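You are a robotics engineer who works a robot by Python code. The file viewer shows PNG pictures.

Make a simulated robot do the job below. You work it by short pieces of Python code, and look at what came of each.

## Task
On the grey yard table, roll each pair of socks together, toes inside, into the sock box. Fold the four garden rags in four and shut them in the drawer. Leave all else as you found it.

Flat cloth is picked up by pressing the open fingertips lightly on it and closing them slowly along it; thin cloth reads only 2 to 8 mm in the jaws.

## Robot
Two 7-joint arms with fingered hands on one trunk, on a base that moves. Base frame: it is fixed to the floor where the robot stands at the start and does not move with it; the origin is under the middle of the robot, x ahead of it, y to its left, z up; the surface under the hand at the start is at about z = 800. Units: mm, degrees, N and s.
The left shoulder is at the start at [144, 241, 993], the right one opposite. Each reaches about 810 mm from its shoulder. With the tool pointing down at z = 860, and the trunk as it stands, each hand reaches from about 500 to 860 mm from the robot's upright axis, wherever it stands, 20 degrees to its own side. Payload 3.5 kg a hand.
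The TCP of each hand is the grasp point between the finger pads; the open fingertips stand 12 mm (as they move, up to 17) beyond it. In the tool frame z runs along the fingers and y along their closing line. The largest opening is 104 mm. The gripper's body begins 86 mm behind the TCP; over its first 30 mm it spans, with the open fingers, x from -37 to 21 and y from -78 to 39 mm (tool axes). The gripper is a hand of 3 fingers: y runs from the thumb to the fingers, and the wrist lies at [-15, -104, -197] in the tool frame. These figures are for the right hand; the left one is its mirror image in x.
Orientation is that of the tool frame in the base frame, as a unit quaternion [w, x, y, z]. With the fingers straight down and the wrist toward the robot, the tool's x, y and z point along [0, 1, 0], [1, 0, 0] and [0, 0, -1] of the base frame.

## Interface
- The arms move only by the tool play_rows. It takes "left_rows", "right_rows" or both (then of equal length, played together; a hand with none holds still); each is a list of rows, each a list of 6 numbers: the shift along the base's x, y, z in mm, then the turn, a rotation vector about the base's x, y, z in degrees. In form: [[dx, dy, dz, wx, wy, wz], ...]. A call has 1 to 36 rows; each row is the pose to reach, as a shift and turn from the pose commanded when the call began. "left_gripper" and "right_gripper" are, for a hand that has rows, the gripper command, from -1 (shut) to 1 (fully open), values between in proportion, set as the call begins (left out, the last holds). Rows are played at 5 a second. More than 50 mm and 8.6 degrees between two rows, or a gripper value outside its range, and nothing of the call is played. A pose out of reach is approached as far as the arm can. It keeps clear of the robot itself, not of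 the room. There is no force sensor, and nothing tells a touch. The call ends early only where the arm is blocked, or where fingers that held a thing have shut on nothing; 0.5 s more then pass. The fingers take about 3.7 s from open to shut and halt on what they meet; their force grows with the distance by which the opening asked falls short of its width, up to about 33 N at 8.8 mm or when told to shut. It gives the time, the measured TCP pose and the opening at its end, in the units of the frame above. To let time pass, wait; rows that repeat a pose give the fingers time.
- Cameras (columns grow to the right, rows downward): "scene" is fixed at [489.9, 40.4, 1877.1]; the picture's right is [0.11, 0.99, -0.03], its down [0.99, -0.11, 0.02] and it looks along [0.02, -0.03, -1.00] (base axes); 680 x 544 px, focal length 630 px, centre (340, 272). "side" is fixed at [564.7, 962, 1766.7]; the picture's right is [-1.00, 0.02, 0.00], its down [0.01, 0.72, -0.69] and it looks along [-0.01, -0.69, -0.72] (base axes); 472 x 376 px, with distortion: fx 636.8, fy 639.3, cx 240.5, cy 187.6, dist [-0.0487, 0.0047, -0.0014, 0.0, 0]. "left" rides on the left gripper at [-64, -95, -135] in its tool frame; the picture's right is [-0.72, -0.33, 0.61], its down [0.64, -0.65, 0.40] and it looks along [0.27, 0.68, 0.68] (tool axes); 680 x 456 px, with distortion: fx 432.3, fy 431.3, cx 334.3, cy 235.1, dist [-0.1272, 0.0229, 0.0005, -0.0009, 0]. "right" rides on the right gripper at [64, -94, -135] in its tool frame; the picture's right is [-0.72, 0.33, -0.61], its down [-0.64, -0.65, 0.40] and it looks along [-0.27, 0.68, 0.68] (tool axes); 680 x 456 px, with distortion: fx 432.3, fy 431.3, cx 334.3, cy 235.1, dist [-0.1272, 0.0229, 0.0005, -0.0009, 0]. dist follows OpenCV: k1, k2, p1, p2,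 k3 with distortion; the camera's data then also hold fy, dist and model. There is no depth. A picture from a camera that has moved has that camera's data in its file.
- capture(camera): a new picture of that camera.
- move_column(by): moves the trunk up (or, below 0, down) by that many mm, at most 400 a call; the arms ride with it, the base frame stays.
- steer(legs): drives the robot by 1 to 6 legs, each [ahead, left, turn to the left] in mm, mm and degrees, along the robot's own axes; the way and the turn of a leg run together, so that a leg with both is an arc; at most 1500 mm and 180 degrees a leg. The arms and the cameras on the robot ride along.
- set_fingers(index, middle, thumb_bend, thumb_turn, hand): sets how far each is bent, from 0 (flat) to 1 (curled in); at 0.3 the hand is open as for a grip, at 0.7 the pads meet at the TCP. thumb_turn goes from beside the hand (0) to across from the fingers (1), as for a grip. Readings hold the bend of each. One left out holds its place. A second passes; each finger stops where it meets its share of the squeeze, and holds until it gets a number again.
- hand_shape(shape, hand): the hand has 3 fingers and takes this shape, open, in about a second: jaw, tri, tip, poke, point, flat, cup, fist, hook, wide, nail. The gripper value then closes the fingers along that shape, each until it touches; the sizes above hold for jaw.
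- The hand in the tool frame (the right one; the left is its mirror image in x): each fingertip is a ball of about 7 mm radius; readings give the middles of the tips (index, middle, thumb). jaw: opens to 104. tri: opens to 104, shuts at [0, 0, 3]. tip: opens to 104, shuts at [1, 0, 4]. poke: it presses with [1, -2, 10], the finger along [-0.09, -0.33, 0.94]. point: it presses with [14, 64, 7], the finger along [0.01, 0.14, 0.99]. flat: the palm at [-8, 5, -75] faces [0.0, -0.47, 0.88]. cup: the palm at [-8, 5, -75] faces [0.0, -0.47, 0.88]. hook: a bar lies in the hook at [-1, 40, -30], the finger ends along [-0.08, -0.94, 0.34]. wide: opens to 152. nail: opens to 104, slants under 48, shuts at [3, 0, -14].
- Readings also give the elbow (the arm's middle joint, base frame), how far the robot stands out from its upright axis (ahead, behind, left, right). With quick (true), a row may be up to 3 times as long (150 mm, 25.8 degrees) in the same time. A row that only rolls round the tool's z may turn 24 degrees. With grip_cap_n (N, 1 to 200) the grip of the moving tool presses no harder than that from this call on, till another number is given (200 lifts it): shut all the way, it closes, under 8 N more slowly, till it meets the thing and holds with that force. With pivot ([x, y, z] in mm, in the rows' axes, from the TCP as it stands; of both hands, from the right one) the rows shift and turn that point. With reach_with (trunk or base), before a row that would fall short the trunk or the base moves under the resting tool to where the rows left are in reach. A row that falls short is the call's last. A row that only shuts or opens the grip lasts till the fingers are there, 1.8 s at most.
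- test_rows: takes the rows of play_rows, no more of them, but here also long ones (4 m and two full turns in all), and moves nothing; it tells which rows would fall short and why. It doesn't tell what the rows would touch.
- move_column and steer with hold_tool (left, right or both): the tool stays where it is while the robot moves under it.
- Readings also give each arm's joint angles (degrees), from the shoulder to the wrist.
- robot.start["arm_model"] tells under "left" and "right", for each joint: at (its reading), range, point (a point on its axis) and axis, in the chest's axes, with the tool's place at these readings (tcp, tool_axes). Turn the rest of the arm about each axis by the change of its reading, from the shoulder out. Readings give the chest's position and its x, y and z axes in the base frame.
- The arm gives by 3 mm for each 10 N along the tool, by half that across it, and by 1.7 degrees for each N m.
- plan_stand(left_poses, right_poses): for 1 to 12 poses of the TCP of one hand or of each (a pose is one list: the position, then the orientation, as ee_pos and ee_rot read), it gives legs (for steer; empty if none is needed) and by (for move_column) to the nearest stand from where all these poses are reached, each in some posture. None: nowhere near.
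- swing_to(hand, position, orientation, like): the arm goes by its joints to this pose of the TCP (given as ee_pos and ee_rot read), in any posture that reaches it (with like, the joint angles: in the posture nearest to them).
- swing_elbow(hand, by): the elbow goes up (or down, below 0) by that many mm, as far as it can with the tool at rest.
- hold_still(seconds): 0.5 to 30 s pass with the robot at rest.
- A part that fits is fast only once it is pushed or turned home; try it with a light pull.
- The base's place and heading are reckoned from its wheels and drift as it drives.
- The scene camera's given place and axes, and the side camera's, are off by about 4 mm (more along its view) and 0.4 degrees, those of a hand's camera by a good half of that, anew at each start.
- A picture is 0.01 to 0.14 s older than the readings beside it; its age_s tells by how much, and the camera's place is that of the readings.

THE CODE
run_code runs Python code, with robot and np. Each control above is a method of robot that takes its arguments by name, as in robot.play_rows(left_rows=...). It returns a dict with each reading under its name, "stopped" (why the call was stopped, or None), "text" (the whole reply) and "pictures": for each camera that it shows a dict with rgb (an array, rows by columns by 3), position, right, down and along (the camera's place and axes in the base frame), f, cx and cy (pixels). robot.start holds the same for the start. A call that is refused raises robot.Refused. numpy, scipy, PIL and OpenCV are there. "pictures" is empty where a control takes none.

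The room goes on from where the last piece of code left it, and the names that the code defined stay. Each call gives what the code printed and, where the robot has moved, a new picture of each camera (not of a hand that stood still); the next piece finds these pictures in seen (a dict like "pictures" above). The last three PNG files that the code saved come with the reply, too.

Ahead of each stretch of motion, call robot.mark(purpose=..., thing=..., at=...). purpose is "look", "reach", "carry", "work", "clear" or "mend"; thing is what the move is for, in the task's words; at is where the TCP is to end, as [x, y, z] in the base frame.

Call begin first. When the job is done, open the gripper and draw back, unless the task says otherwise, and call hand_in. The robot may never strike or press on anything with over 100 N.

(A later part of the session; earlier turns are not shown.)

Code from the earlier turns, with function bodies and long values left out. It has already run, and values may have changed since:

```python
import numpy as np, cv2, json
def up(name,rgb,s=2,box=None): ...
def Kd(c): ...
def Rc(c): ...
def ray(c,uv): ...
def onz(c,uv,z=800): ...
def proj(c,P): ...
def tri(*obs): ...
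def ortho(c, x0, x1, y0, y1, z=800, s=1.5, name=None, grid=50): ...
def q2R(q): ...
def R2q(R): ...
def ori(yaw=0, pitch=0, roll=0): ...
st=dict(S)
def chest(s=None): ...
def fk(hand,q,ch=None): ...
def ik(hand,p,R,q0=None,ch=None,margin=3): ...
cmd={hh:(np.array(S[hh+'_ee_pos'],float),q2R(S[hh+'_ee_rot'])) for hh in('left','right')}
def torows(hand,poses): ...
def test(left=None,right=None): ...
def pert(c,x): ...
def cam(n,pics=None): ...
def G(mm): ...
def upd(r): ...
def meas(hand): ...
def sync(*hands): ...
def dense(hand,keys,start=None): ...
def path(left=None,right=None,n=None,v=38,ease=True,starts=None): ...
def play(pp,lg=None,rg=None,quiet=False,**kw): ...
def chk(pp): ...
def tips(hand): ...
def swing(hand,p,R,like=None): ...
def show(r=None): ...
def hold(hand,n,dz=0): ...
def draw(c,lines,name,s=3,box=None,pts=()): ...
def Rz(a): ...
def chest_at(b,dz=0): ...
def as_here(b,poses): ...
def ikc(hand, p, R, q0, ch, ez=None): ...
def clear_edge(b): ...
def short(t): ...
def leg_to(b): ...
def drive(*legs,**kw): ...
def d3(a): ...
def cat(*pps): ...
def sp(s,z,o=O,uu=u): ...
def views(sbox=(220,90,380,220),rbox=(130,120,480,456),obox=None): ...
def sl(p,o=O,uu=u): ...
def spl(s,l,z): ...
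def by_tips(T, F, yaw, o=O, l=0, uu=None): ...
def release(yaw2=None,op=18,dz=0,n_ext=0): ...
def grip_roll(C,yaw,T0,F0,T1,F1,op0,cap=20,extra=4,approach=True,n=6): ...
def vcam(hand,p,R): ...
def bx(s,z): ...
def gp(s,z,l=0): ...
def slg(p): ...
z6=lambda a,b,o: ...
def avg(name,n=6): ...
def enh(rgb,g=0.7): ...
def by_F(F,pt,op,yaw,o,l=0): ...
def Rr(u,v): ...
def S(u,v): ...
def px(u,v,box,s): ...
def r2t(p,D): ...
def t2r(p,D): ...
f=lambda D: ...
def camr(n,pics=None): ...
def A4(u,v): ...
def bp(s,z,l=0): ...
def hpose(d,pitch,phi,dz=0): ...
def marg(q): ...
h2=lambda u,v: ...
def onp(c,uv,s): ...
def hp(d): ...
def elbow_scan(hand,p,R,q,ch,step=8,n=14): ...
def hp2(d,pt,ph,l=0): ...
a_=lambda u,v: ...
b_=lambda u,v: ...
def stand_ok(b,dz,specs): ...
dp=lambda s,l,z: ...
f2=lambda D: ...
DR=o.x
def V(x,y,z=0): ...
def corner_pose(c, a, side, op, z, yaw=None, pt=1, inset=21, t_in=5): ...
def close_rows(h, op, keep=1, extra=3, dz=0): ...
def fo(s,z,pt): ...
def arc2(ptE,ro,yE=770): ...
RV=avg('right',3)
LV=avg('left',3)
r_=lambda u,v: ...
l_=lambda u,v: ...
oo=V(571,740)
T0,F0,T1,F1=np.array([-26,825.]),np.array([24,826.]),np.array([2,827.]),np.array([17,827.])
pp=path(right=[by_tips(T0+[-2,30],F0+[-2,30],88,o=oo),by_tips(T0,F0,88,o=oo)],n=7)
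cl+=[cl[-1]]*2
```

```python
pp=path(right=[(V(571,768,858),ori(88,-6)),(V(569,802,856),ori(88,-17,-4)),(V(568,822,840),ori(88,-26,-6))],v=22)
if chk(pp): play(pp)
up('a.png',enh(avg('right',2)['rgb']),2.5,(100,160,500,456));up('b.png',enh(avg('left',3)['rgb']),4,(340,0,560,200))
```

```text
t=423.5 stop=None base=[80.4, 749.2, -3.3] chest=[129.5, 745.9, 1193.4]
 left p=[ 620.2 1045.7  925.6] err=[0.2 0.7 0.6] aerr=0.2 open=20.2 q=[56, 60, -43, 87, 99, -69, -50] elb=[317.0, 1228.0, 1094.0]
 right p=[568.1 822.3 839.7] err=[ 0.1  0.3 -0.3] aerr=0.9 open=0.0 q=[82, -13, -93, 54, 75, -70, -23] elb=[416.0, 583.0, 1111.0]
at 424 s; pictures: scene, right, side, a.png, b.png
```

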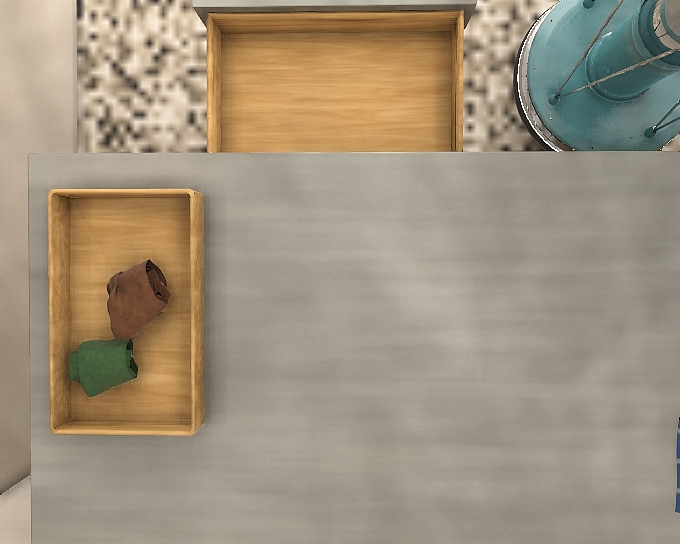

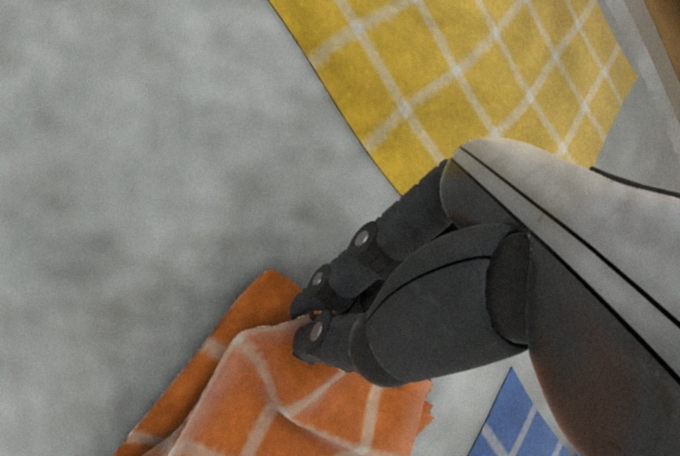

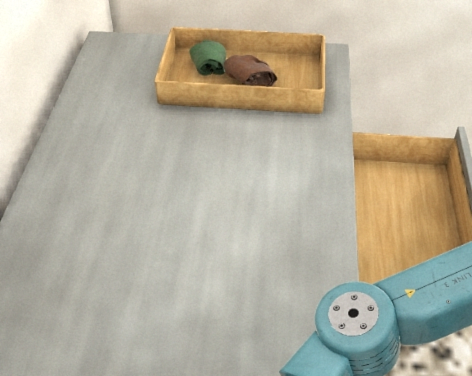

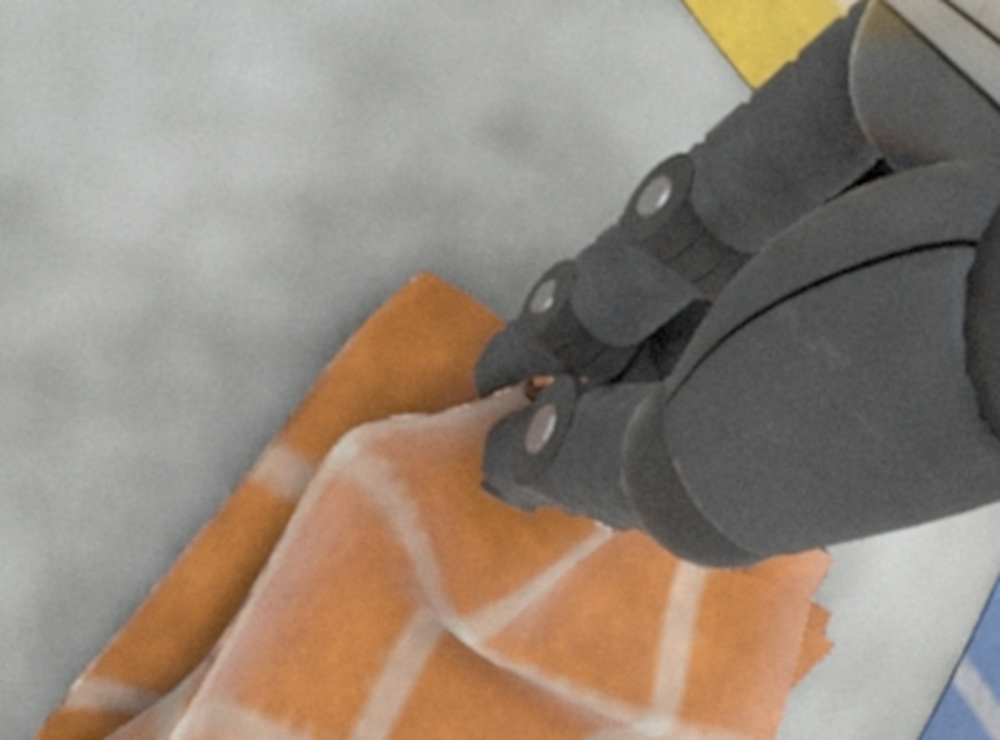

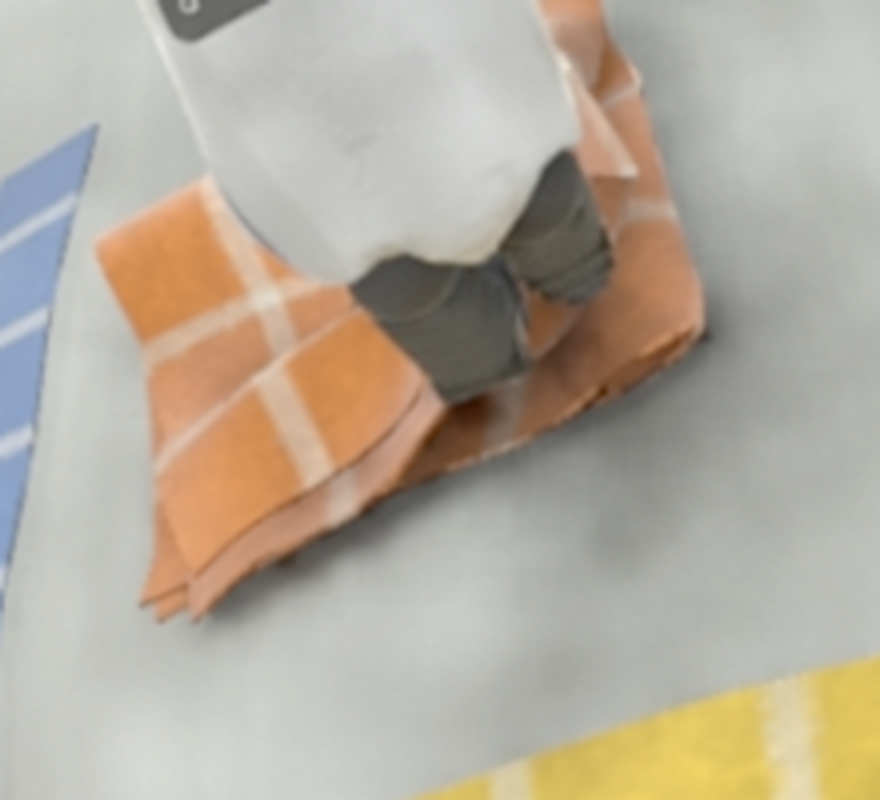

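```python
p0=cmd['right'][0]
rel=[(p0+V(0,a,b),ori(88,-26+c,-6)) for a,b,c in[(1,-1,0),(4,-2,1),(9,-1,4),(16,3,8),(21,14,11)]]
pp=path(right=[(p0+V(8,10,52),ori(88,-12,-4)),(V(612,760,908),ori(88,-12,0)),(V(628,695,895),ori(88,-12,0))],starts={'right':rel[-1]})
robot.mark(purpose='reach',thing='folded orange rag',at=[615,715,820])
if chk(cat({'right':rel},pp)):
    play({'right':rel},rg=20,quiet=True);play(pp,rg=60)
RV=avg('right',3);LV=avg('left',3)
up('a.png',enh(RV['rgb']),2.5,(0,60,480,456));up('b.png',enh(LV['rgb']),4,(340,0,560,200))
ortho(RV,490,720,640,880,812,3.6,'c.png');
```

```text
t=427.3 stop=None base=[80.4, 749.2, -3.3] chest=[129.6, 745.8, 1193.2]
 left p=[ 620.2 1045.7  925.6] err=[0.2 0.7 0.6] aerr=0.2 open=20.2 q=[56, 60, -43, 87, 100, -69, -50] elb=[317.0, 1228.0, 1094.0]
 right p=[628.3 695.2 894.9] err=[ 0.3  0.2 -0.1] aerr=0.7 open=57.4 q=[83, 11, -80, 61, 91, -72, -46] elb=[425.0, 457.0, 1120.0]
at 427 s; pictures: scene, right, side, a.png, b.png, c.png
```

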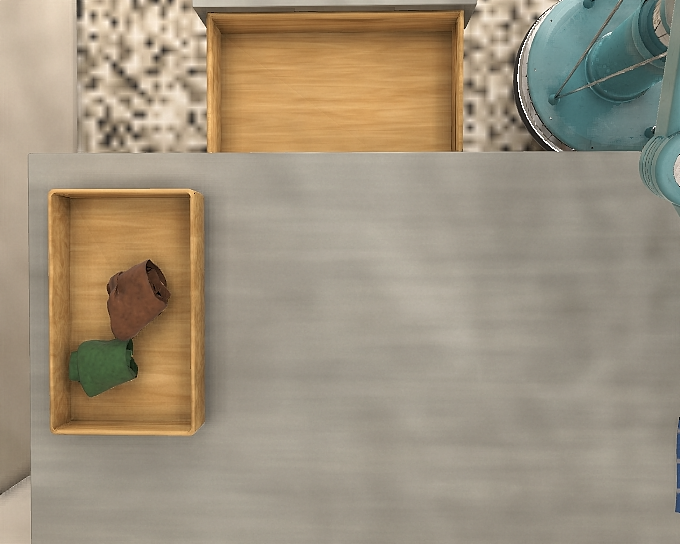

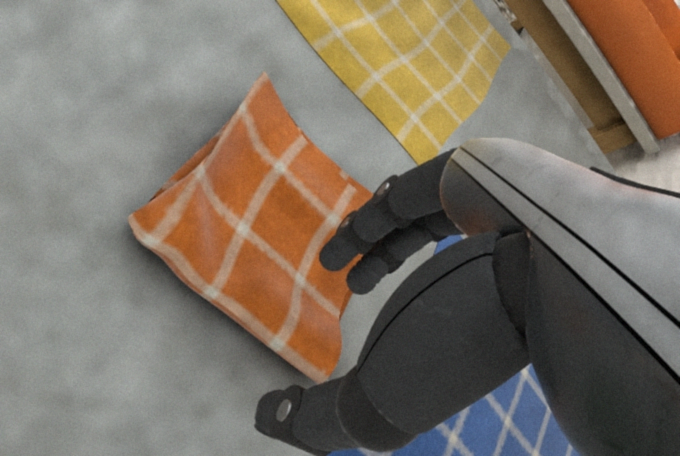

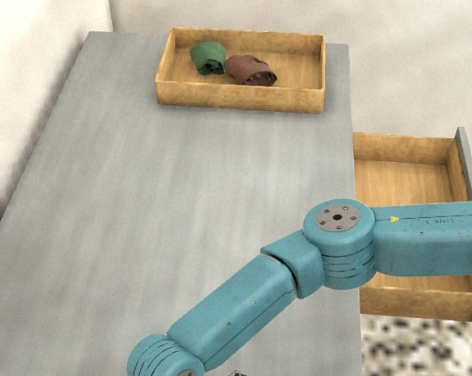

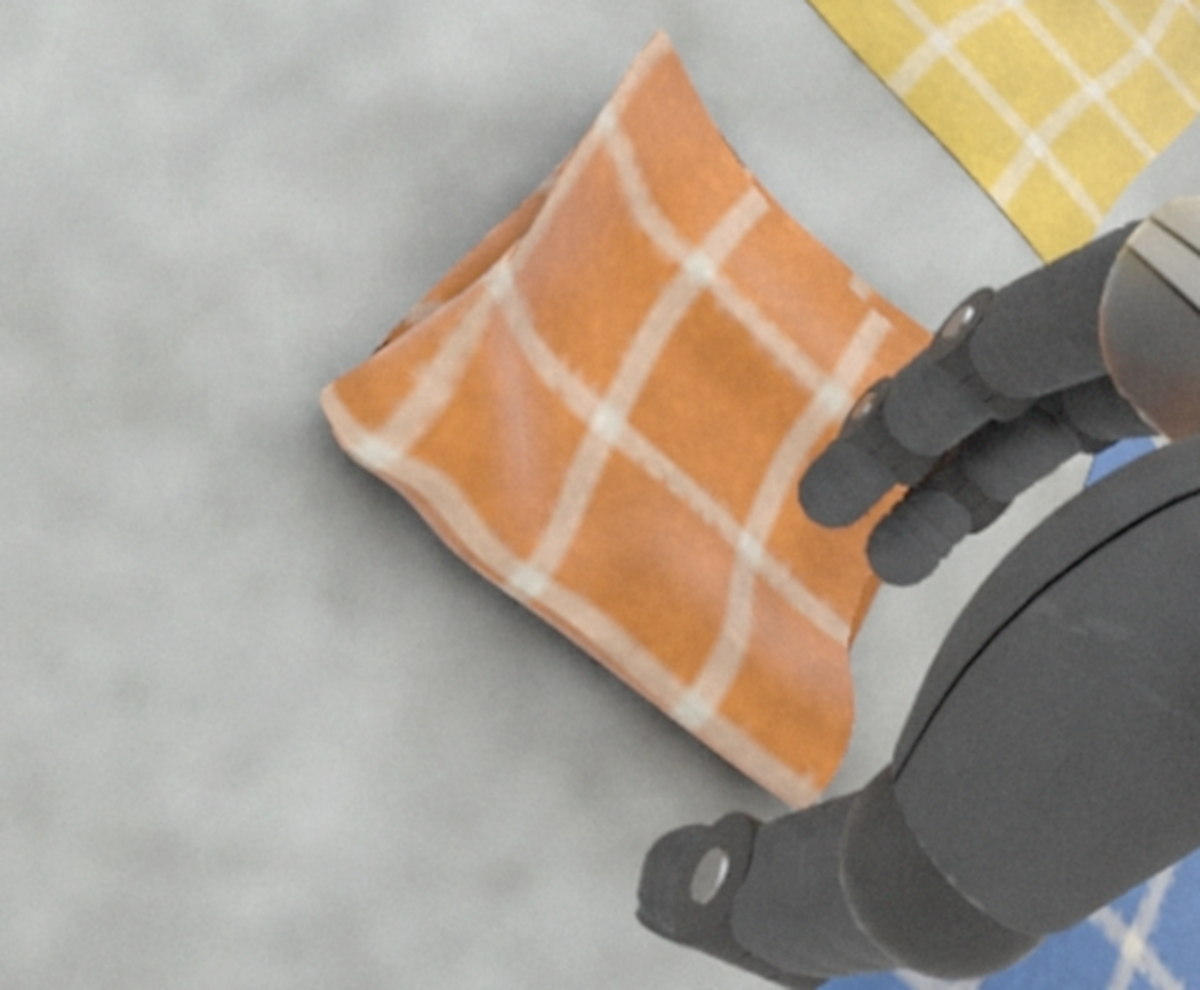

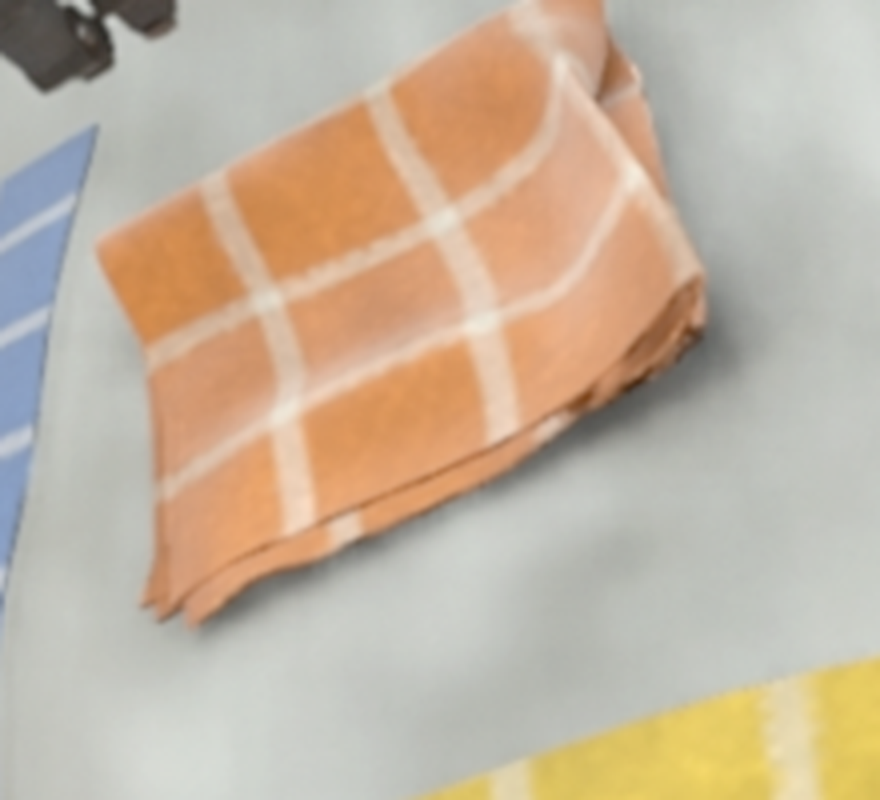

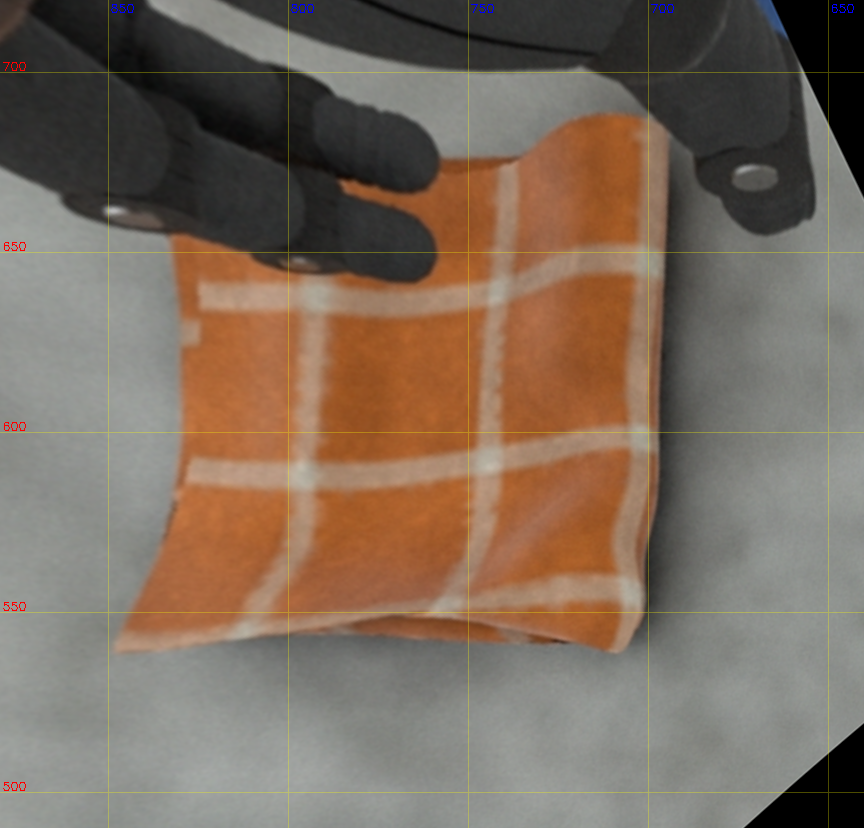

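```python
def grip_tips(o,yaw,T0,F0,T1,F1,op0,hand='right',app=28,n=7,extra=3,cap=25,pre=None):
    T0,F0,T1,F1=[np.array(a,float) for a in(T0,F0,T1,F1)]
    pp=path(**{hand:(pre or [])+[by_tips(T0+[-1,app],F0+[-1,app],yaw,o=o),by_tips(T0,F0,yaw,o=o)]},n=n)
    N=int(np.ceil((np.linalg.norm(F0-T0)-np.linalg.norm(F1-T1))/5.6))
    cl=[by_tips(T0+(T1-T0)*k/N,F0+(F1-F0)*k/N,yaw,o=o) for k in range(1,N+1)];cl+=[cl[-1]]*extra
    if not chk(cat(pp,{hand:cl})): return False
    gk='rg' if hand=='right' else 'lg'
    r=play(pp,quiet=True,**{gk:op0});print('set',np.round([sl(t,o,d3(yaw)) for t in tips(hand)],1).tolist(),(meas(hand)[0]-cmd[hand][0]).round(1))
    if r['stopped']: return False
    r=play({hand:cl},quiet=True,grip_cap_n=cap,**{gk:0});print('shut',np.array(st[hand+'_fingertips']).round(1).tolist(),st[hand+'_opening'],(meas(hand)[0]-cmd[hand][0]).round(1))
    return True
robot.mark(purpose='reach',thing='folded orange rag',at=[608,712,814])
if grip_tips(V(607,695),88,(-11,808.6),(38,812.6),(8,809.2),(24,811.2),35):
    up('c.png',enh(avg('right',1)['rgb']),2,(100,160,500,456))
    robot.mark(purpose='carry',thing='folded orange rag',at=[175,0,690])
    pp=path(right=[(cmd['right'][0]+V(0,6,55),ori(88,10))],n=5)
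    if chk(pp): play(pp)
up('a.png',enh(avg('right',2)['rgb']),2.5,(100,120,500,456));up('b.png',enh(avg('left',3)['rgb']),4,(340,0,560,200))
```

```text
set [[39.3, 5.5, 811.9], [38.4, -10.9, 811.8], [-10.0, 0.5, 810.1]] [0. 1. 0.]
shut [[5.2, 3.2, 3.9], [-10.4, 3.9, 3.4], [0.1, -12.7, 4.6]] 0.0 [0.1 0.6 1.4]
t=433.2 stop=None base=[80.3, 749.2, -3.3] chest=[129.7, 745.8, 1192.8]
 left p=[ 620.2 1045.7  925.6] err=[0.2 0.7 0.6] aerr=0.1 open=20.2 q=[56, 60, -43, 87, 100, -69, -49] elb=[317.0, 1228.0, 1094.0]
 right p=[607.7 716.9 868.5] err=[ 0.2  0.3 -0.2] aerr=0.5 open=0.0 q=[70, 19, -70, 69, 100, -59, -57] elb=[393.0, 414.0, 1062.0]
at 433 s; pictures: scene, right, side, c.png, a.png, b.png
```

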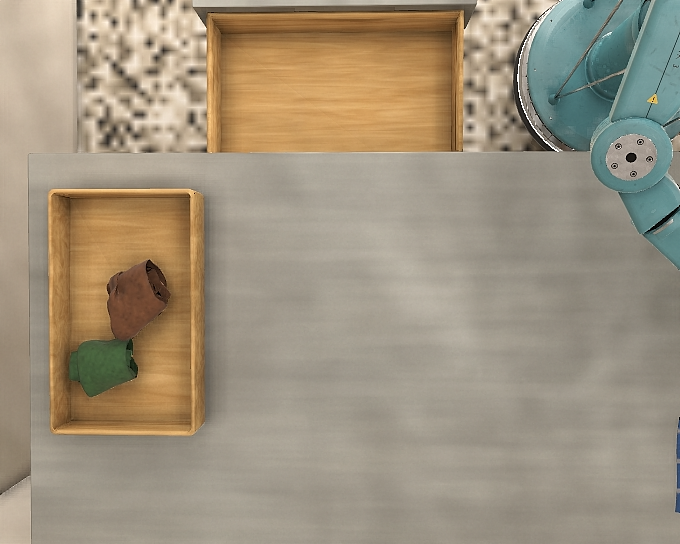

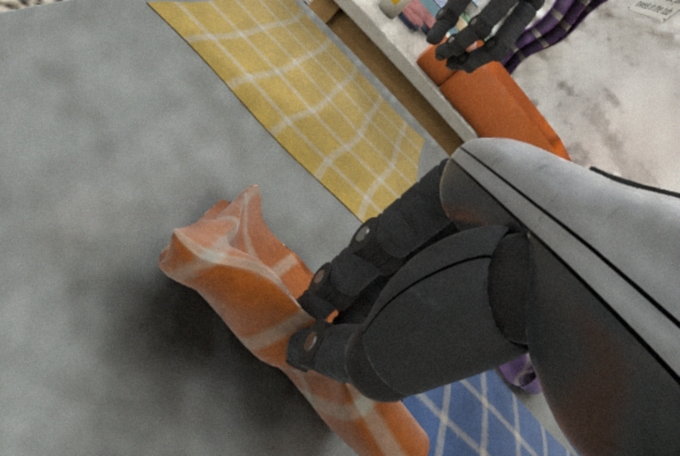

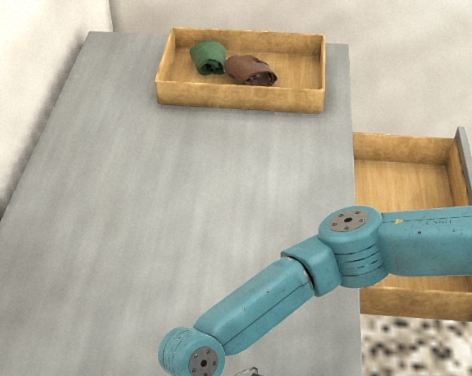

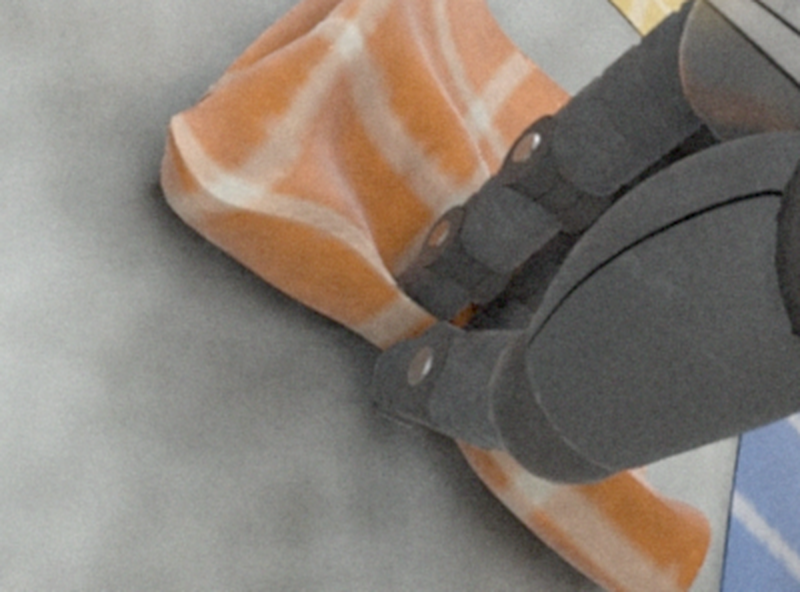

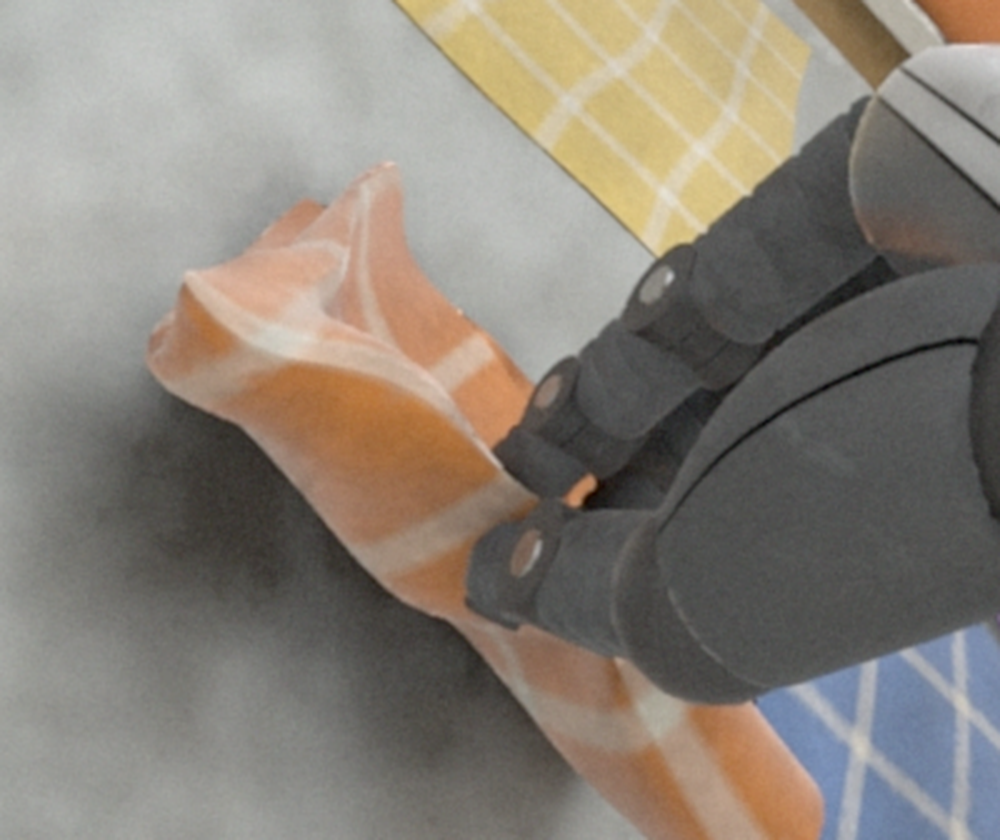

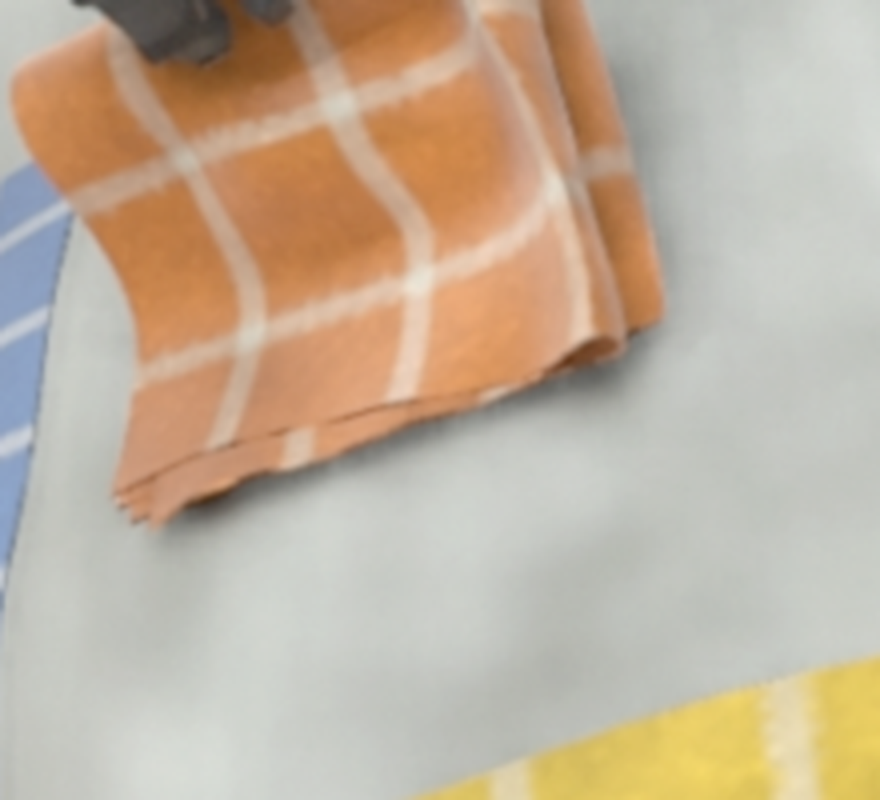

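```python
DY=-6.2-DR[2]-90
def to_drawer(lsp,s=-125,zf=672.5,ptE=20):
    # lsp: where the folded edge is to lie (l, along the drawer's width)
    hov=(dp(s,lsp-128,zf+215),ori(DY,8))
    lay=[(dp(s,lsp-126,zf+150),ori(DY,10)),(dp(s,lsp-104,zf+112),ori(DY,14)),(dp(s,lsp-62,zf+62),ori(DY,ptE-2)),(dp(s,lsp-28,zf+32),ori(DY,ptE)),(dp(s,lsp-14,zf+19),ori(DY,ptE))]
    return hov,lay
hov,lay=to_drawer(-45)
pp=path(right=[(V(600,690,975),ori(80,8)),(V(500,430,1005),ori(15,4)),(V(290,90,960),ori(-62,4)),hov],v=42)
pl=path(right=lay,starts={'right':hov},v=24)
print(len(pp['right']),len(pl['right']),chk(pp),chk(cat(pp,pl)))
```

```text
right hand would fall short: row 28 (row 28: the arm is stretched; short by 23.0 mm and 287.0 degrees; another posture of the arm reaches the last pose; with reach_with the robot looks for a place from which the rows are in reach)
right fingertips at the last pose, as now bent (base frame): [[186.0, -128.0, 884.0], [168.0, -127.0, 883.0], [181.0, -114.0, 883.0]]
right hand would fall short: row 25 (row 25: the arm is stretched; short by 23.0 mm and 287.0 degrees; another posture of the arm reaches the last pose; with reach_with the robot looks for a place from which the rows are in reach)
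right fingertips at the last pose, as now bent (base frame): [[195.0, -15.0, 689.0], [177.0, -14.0, 688.0], [190.0, -1.0, 685.0]]
29 12 False False
at 433 s; pictures: scene, side
```

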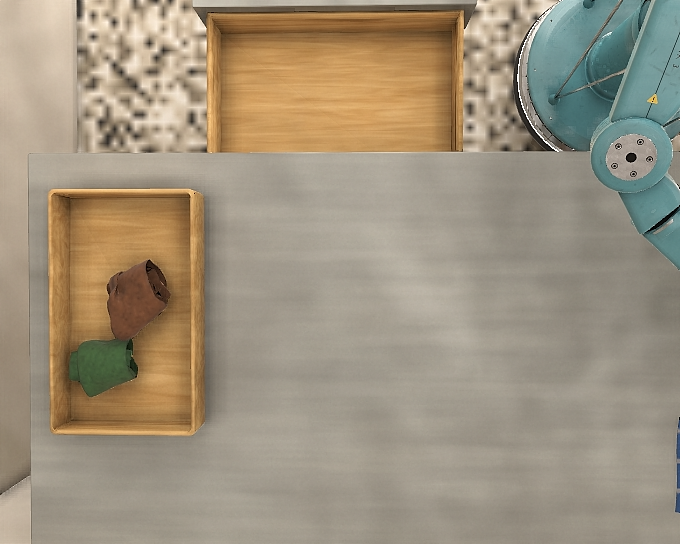

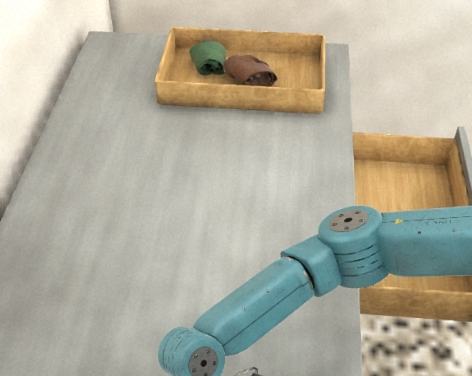

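```python
_torows=torows
def torows(hand,ps):
    rows=np.array(_torows(hand,ps),float);prev=np.zeros(3)
    for r in rows:
        v=r[3:].copy();n=np.linalg.norm(v)
        if n>90:
            alt=v-v/n*360
            if np.linalg.norm(alt-prev)<np.linalg.norm(v-prev): r[3:]=alt
        prev=r[3:].copy()
    return rows.round(3).tolist()
print(chk(pp),chk(cat(pp,pl)))
```

```text
True True
at 433 s; pictures: scene, side
```

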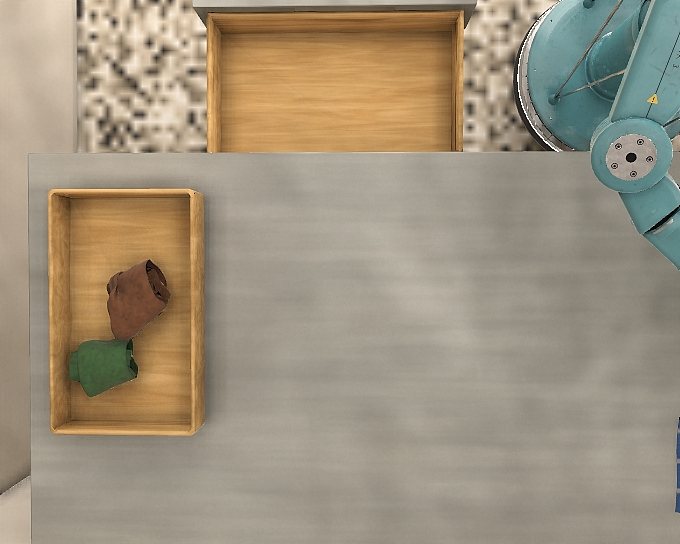

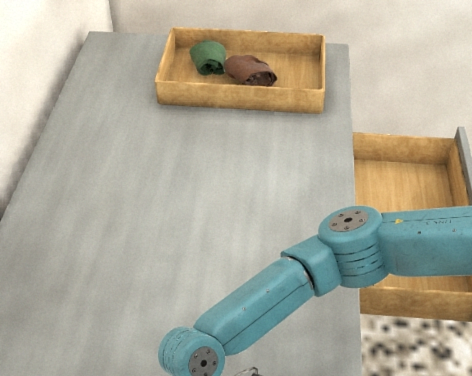

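```python
robot.mark(purpose='carry',thing='folded orange rag',at=[float(x) for x in lay[-1][0].round()])
pp=path(right=[(V(600,690,975),ori(80,8)),(V(490,420,1005),ori(15,4)),(V(255,85,970),ori(-64,4)),hov],v=42)
if chk(cat(pp,pl)): play(pp)
sc=cam('scene',{'scene':avg('scene',3)});sd=cam('side',{'side':avg('side',6)})
up('a.png',enh(sc['rgb']),4,(180,0,490,165));up('b.png',enh(sd['rgb']),5,(340,60,472,335));up('c.png',enh(avg('right',2)['rgb']),1.6)
```

```text
t=439.5 stop=None base=[80.3, 749.2, -3.3] chest=[129.5, 746.0, 1192.7]
 left p=[ 620.1 1045.7  925.6] err=[0.1 0.7 0.6] aerr=0.2 open=20.2 q=[56, 60, -43, 87, 100, -69, -49] elb=[317.0, 1228.0, 1094.0]
 right p=[ 180.2 -122.9  887.4] err=[ 0.   0.8 -0.1] aerr=0.7 open=0.0 q=[86, 109, -112, 68, 57, -38, 79] elb=[40.0, 217.0, 1196.0]
at 441 s; pictures: scene, right, side, a.png, b.png, c.png
```

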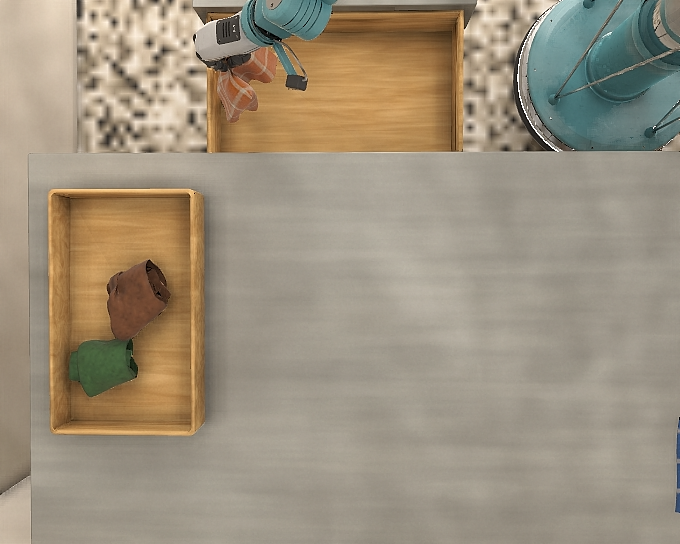

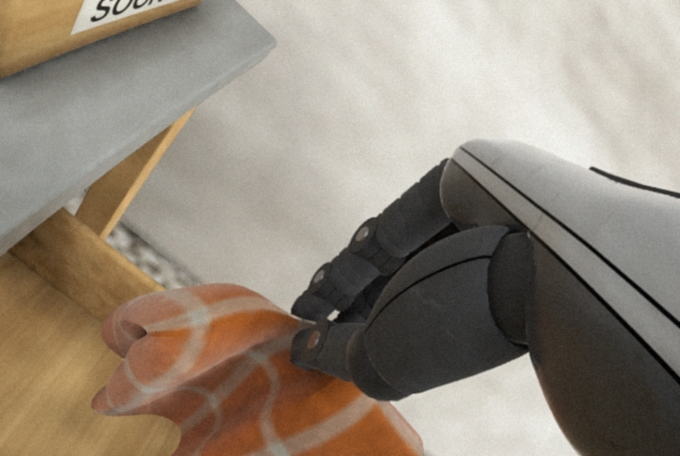

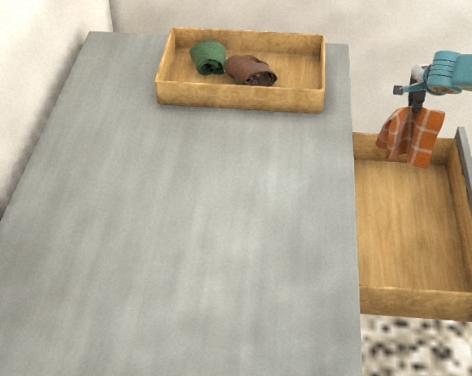

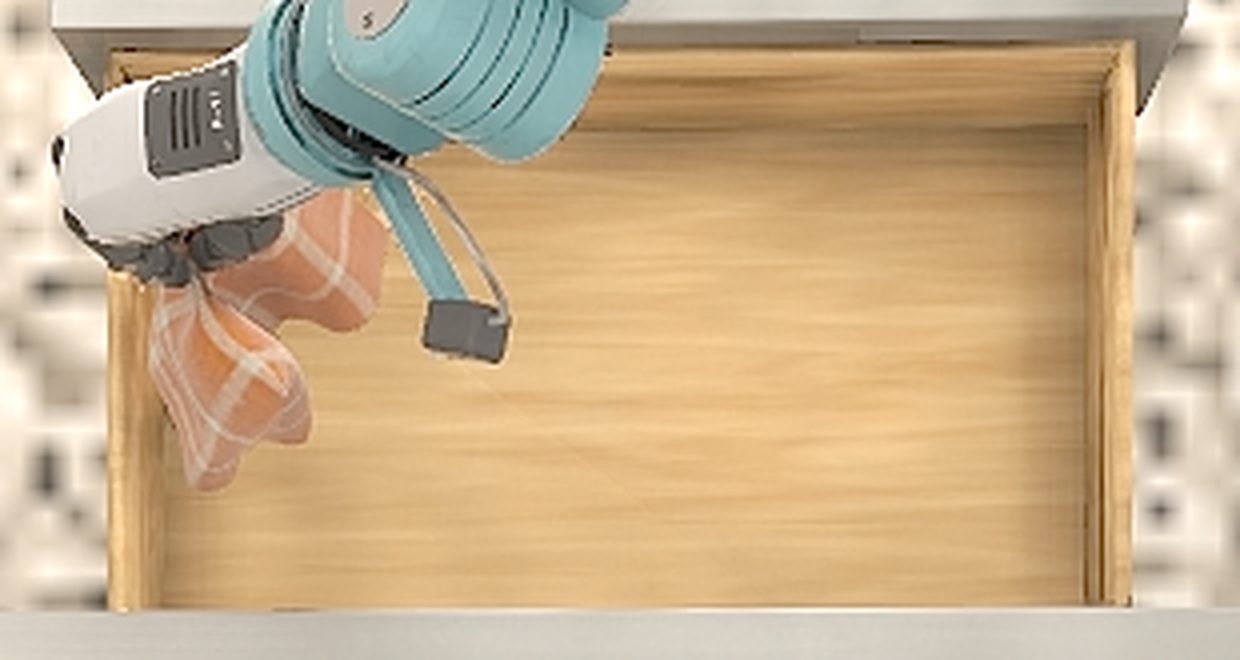

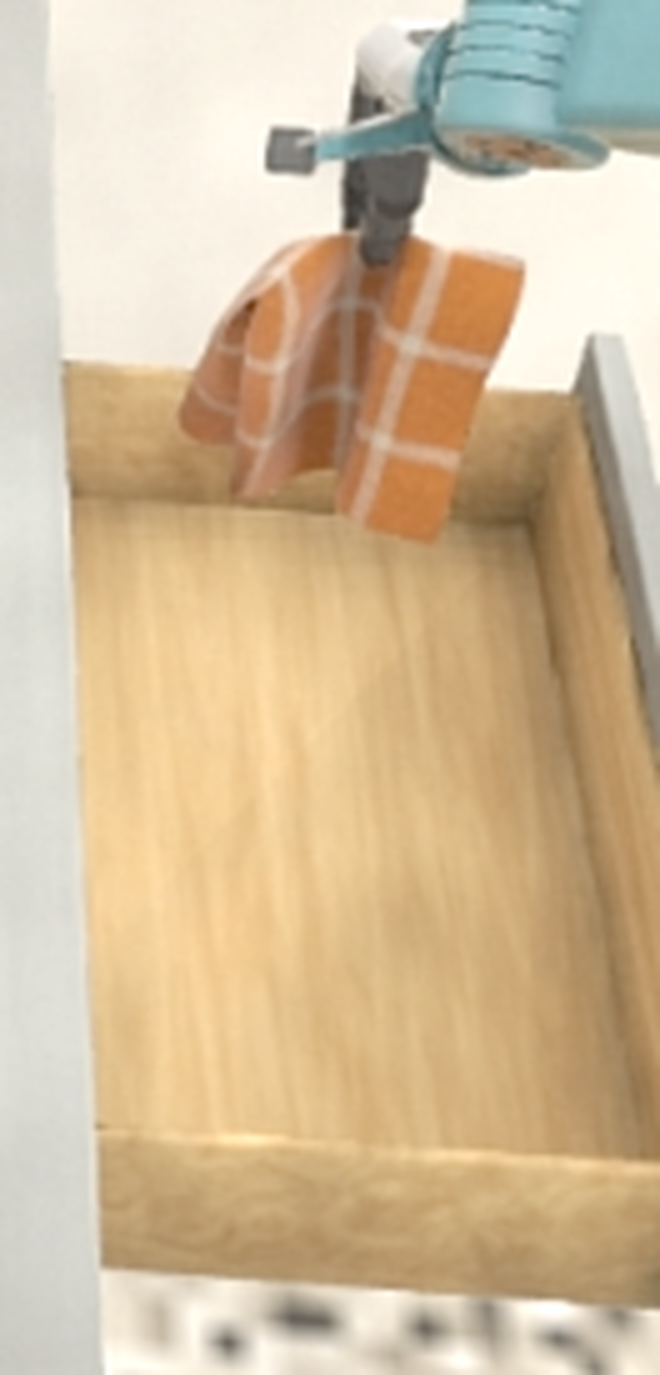

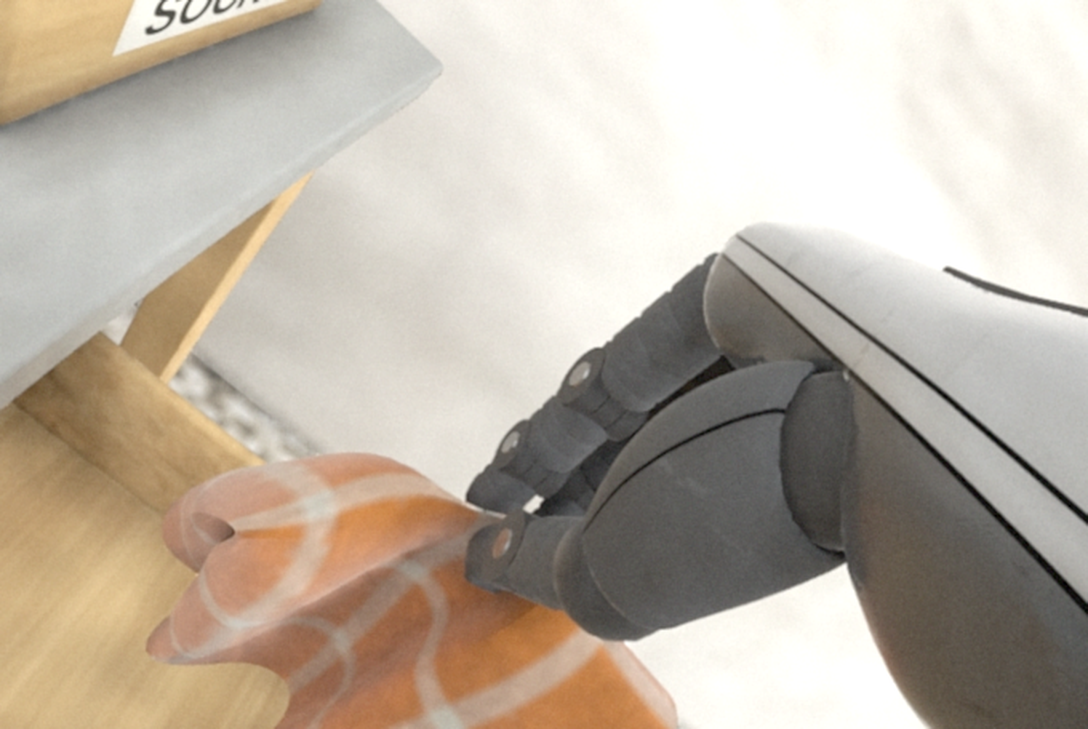

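```python
zf=672.5;s0=-127
lay1=[(dp(s0,-172,zf+158),ori(DY,14)),(dp(s0,-142,zf+122),ori(DY,22)),(dp(s0,-98,zf+84),ori(DY,26))]
lay2=[(dp(s0,-58,zf+46),ori(DY,25)),(dp(s0,-32,zf+22),ori(DY,20))]
p1=path(right=lay1,v=24);p2=path(right=lay2,starts={'right':lay1[-1]},v=22)
def dviews():
    sc=cam('scene',{'scene':avg('scene',3)});sd=cam('side',{'side':avg('side',6)})
    up('a.png',enh(sc['rgb']),4,(180,0,490,165));up('b.png',enh(sd['rgb']),6,(345,110,472,310));up('c.png',enh(avg('right',2)['rgb']),1.6)
if chk(cat(p1,p2)): play(p1)
dviews()
```

```text
t=443.2 stop=None base=[80.4, 749.2, -3.3] chest=[129.2, 745.9, 1194.2]
 left p=[ 620.2 1045.6  925.5] err=[0.2 0.6 0.5] aerr=0.1 open=20.2 q=[56, 60, -44, 86, 99, -69, -50] elb=[317.0, 1228.0, 1095.0]
 right p=[184.4 -48.3 756.6] err=[0.5 0.5 0.1] aerr=0.8 open=0.0 q=[76, 87, -148, 80, 10, -54, 167] elb=[136.0, 204.0, 1157.0]
at 443 s; pictures: scene, right, side, a.png, b.png, c.png
```

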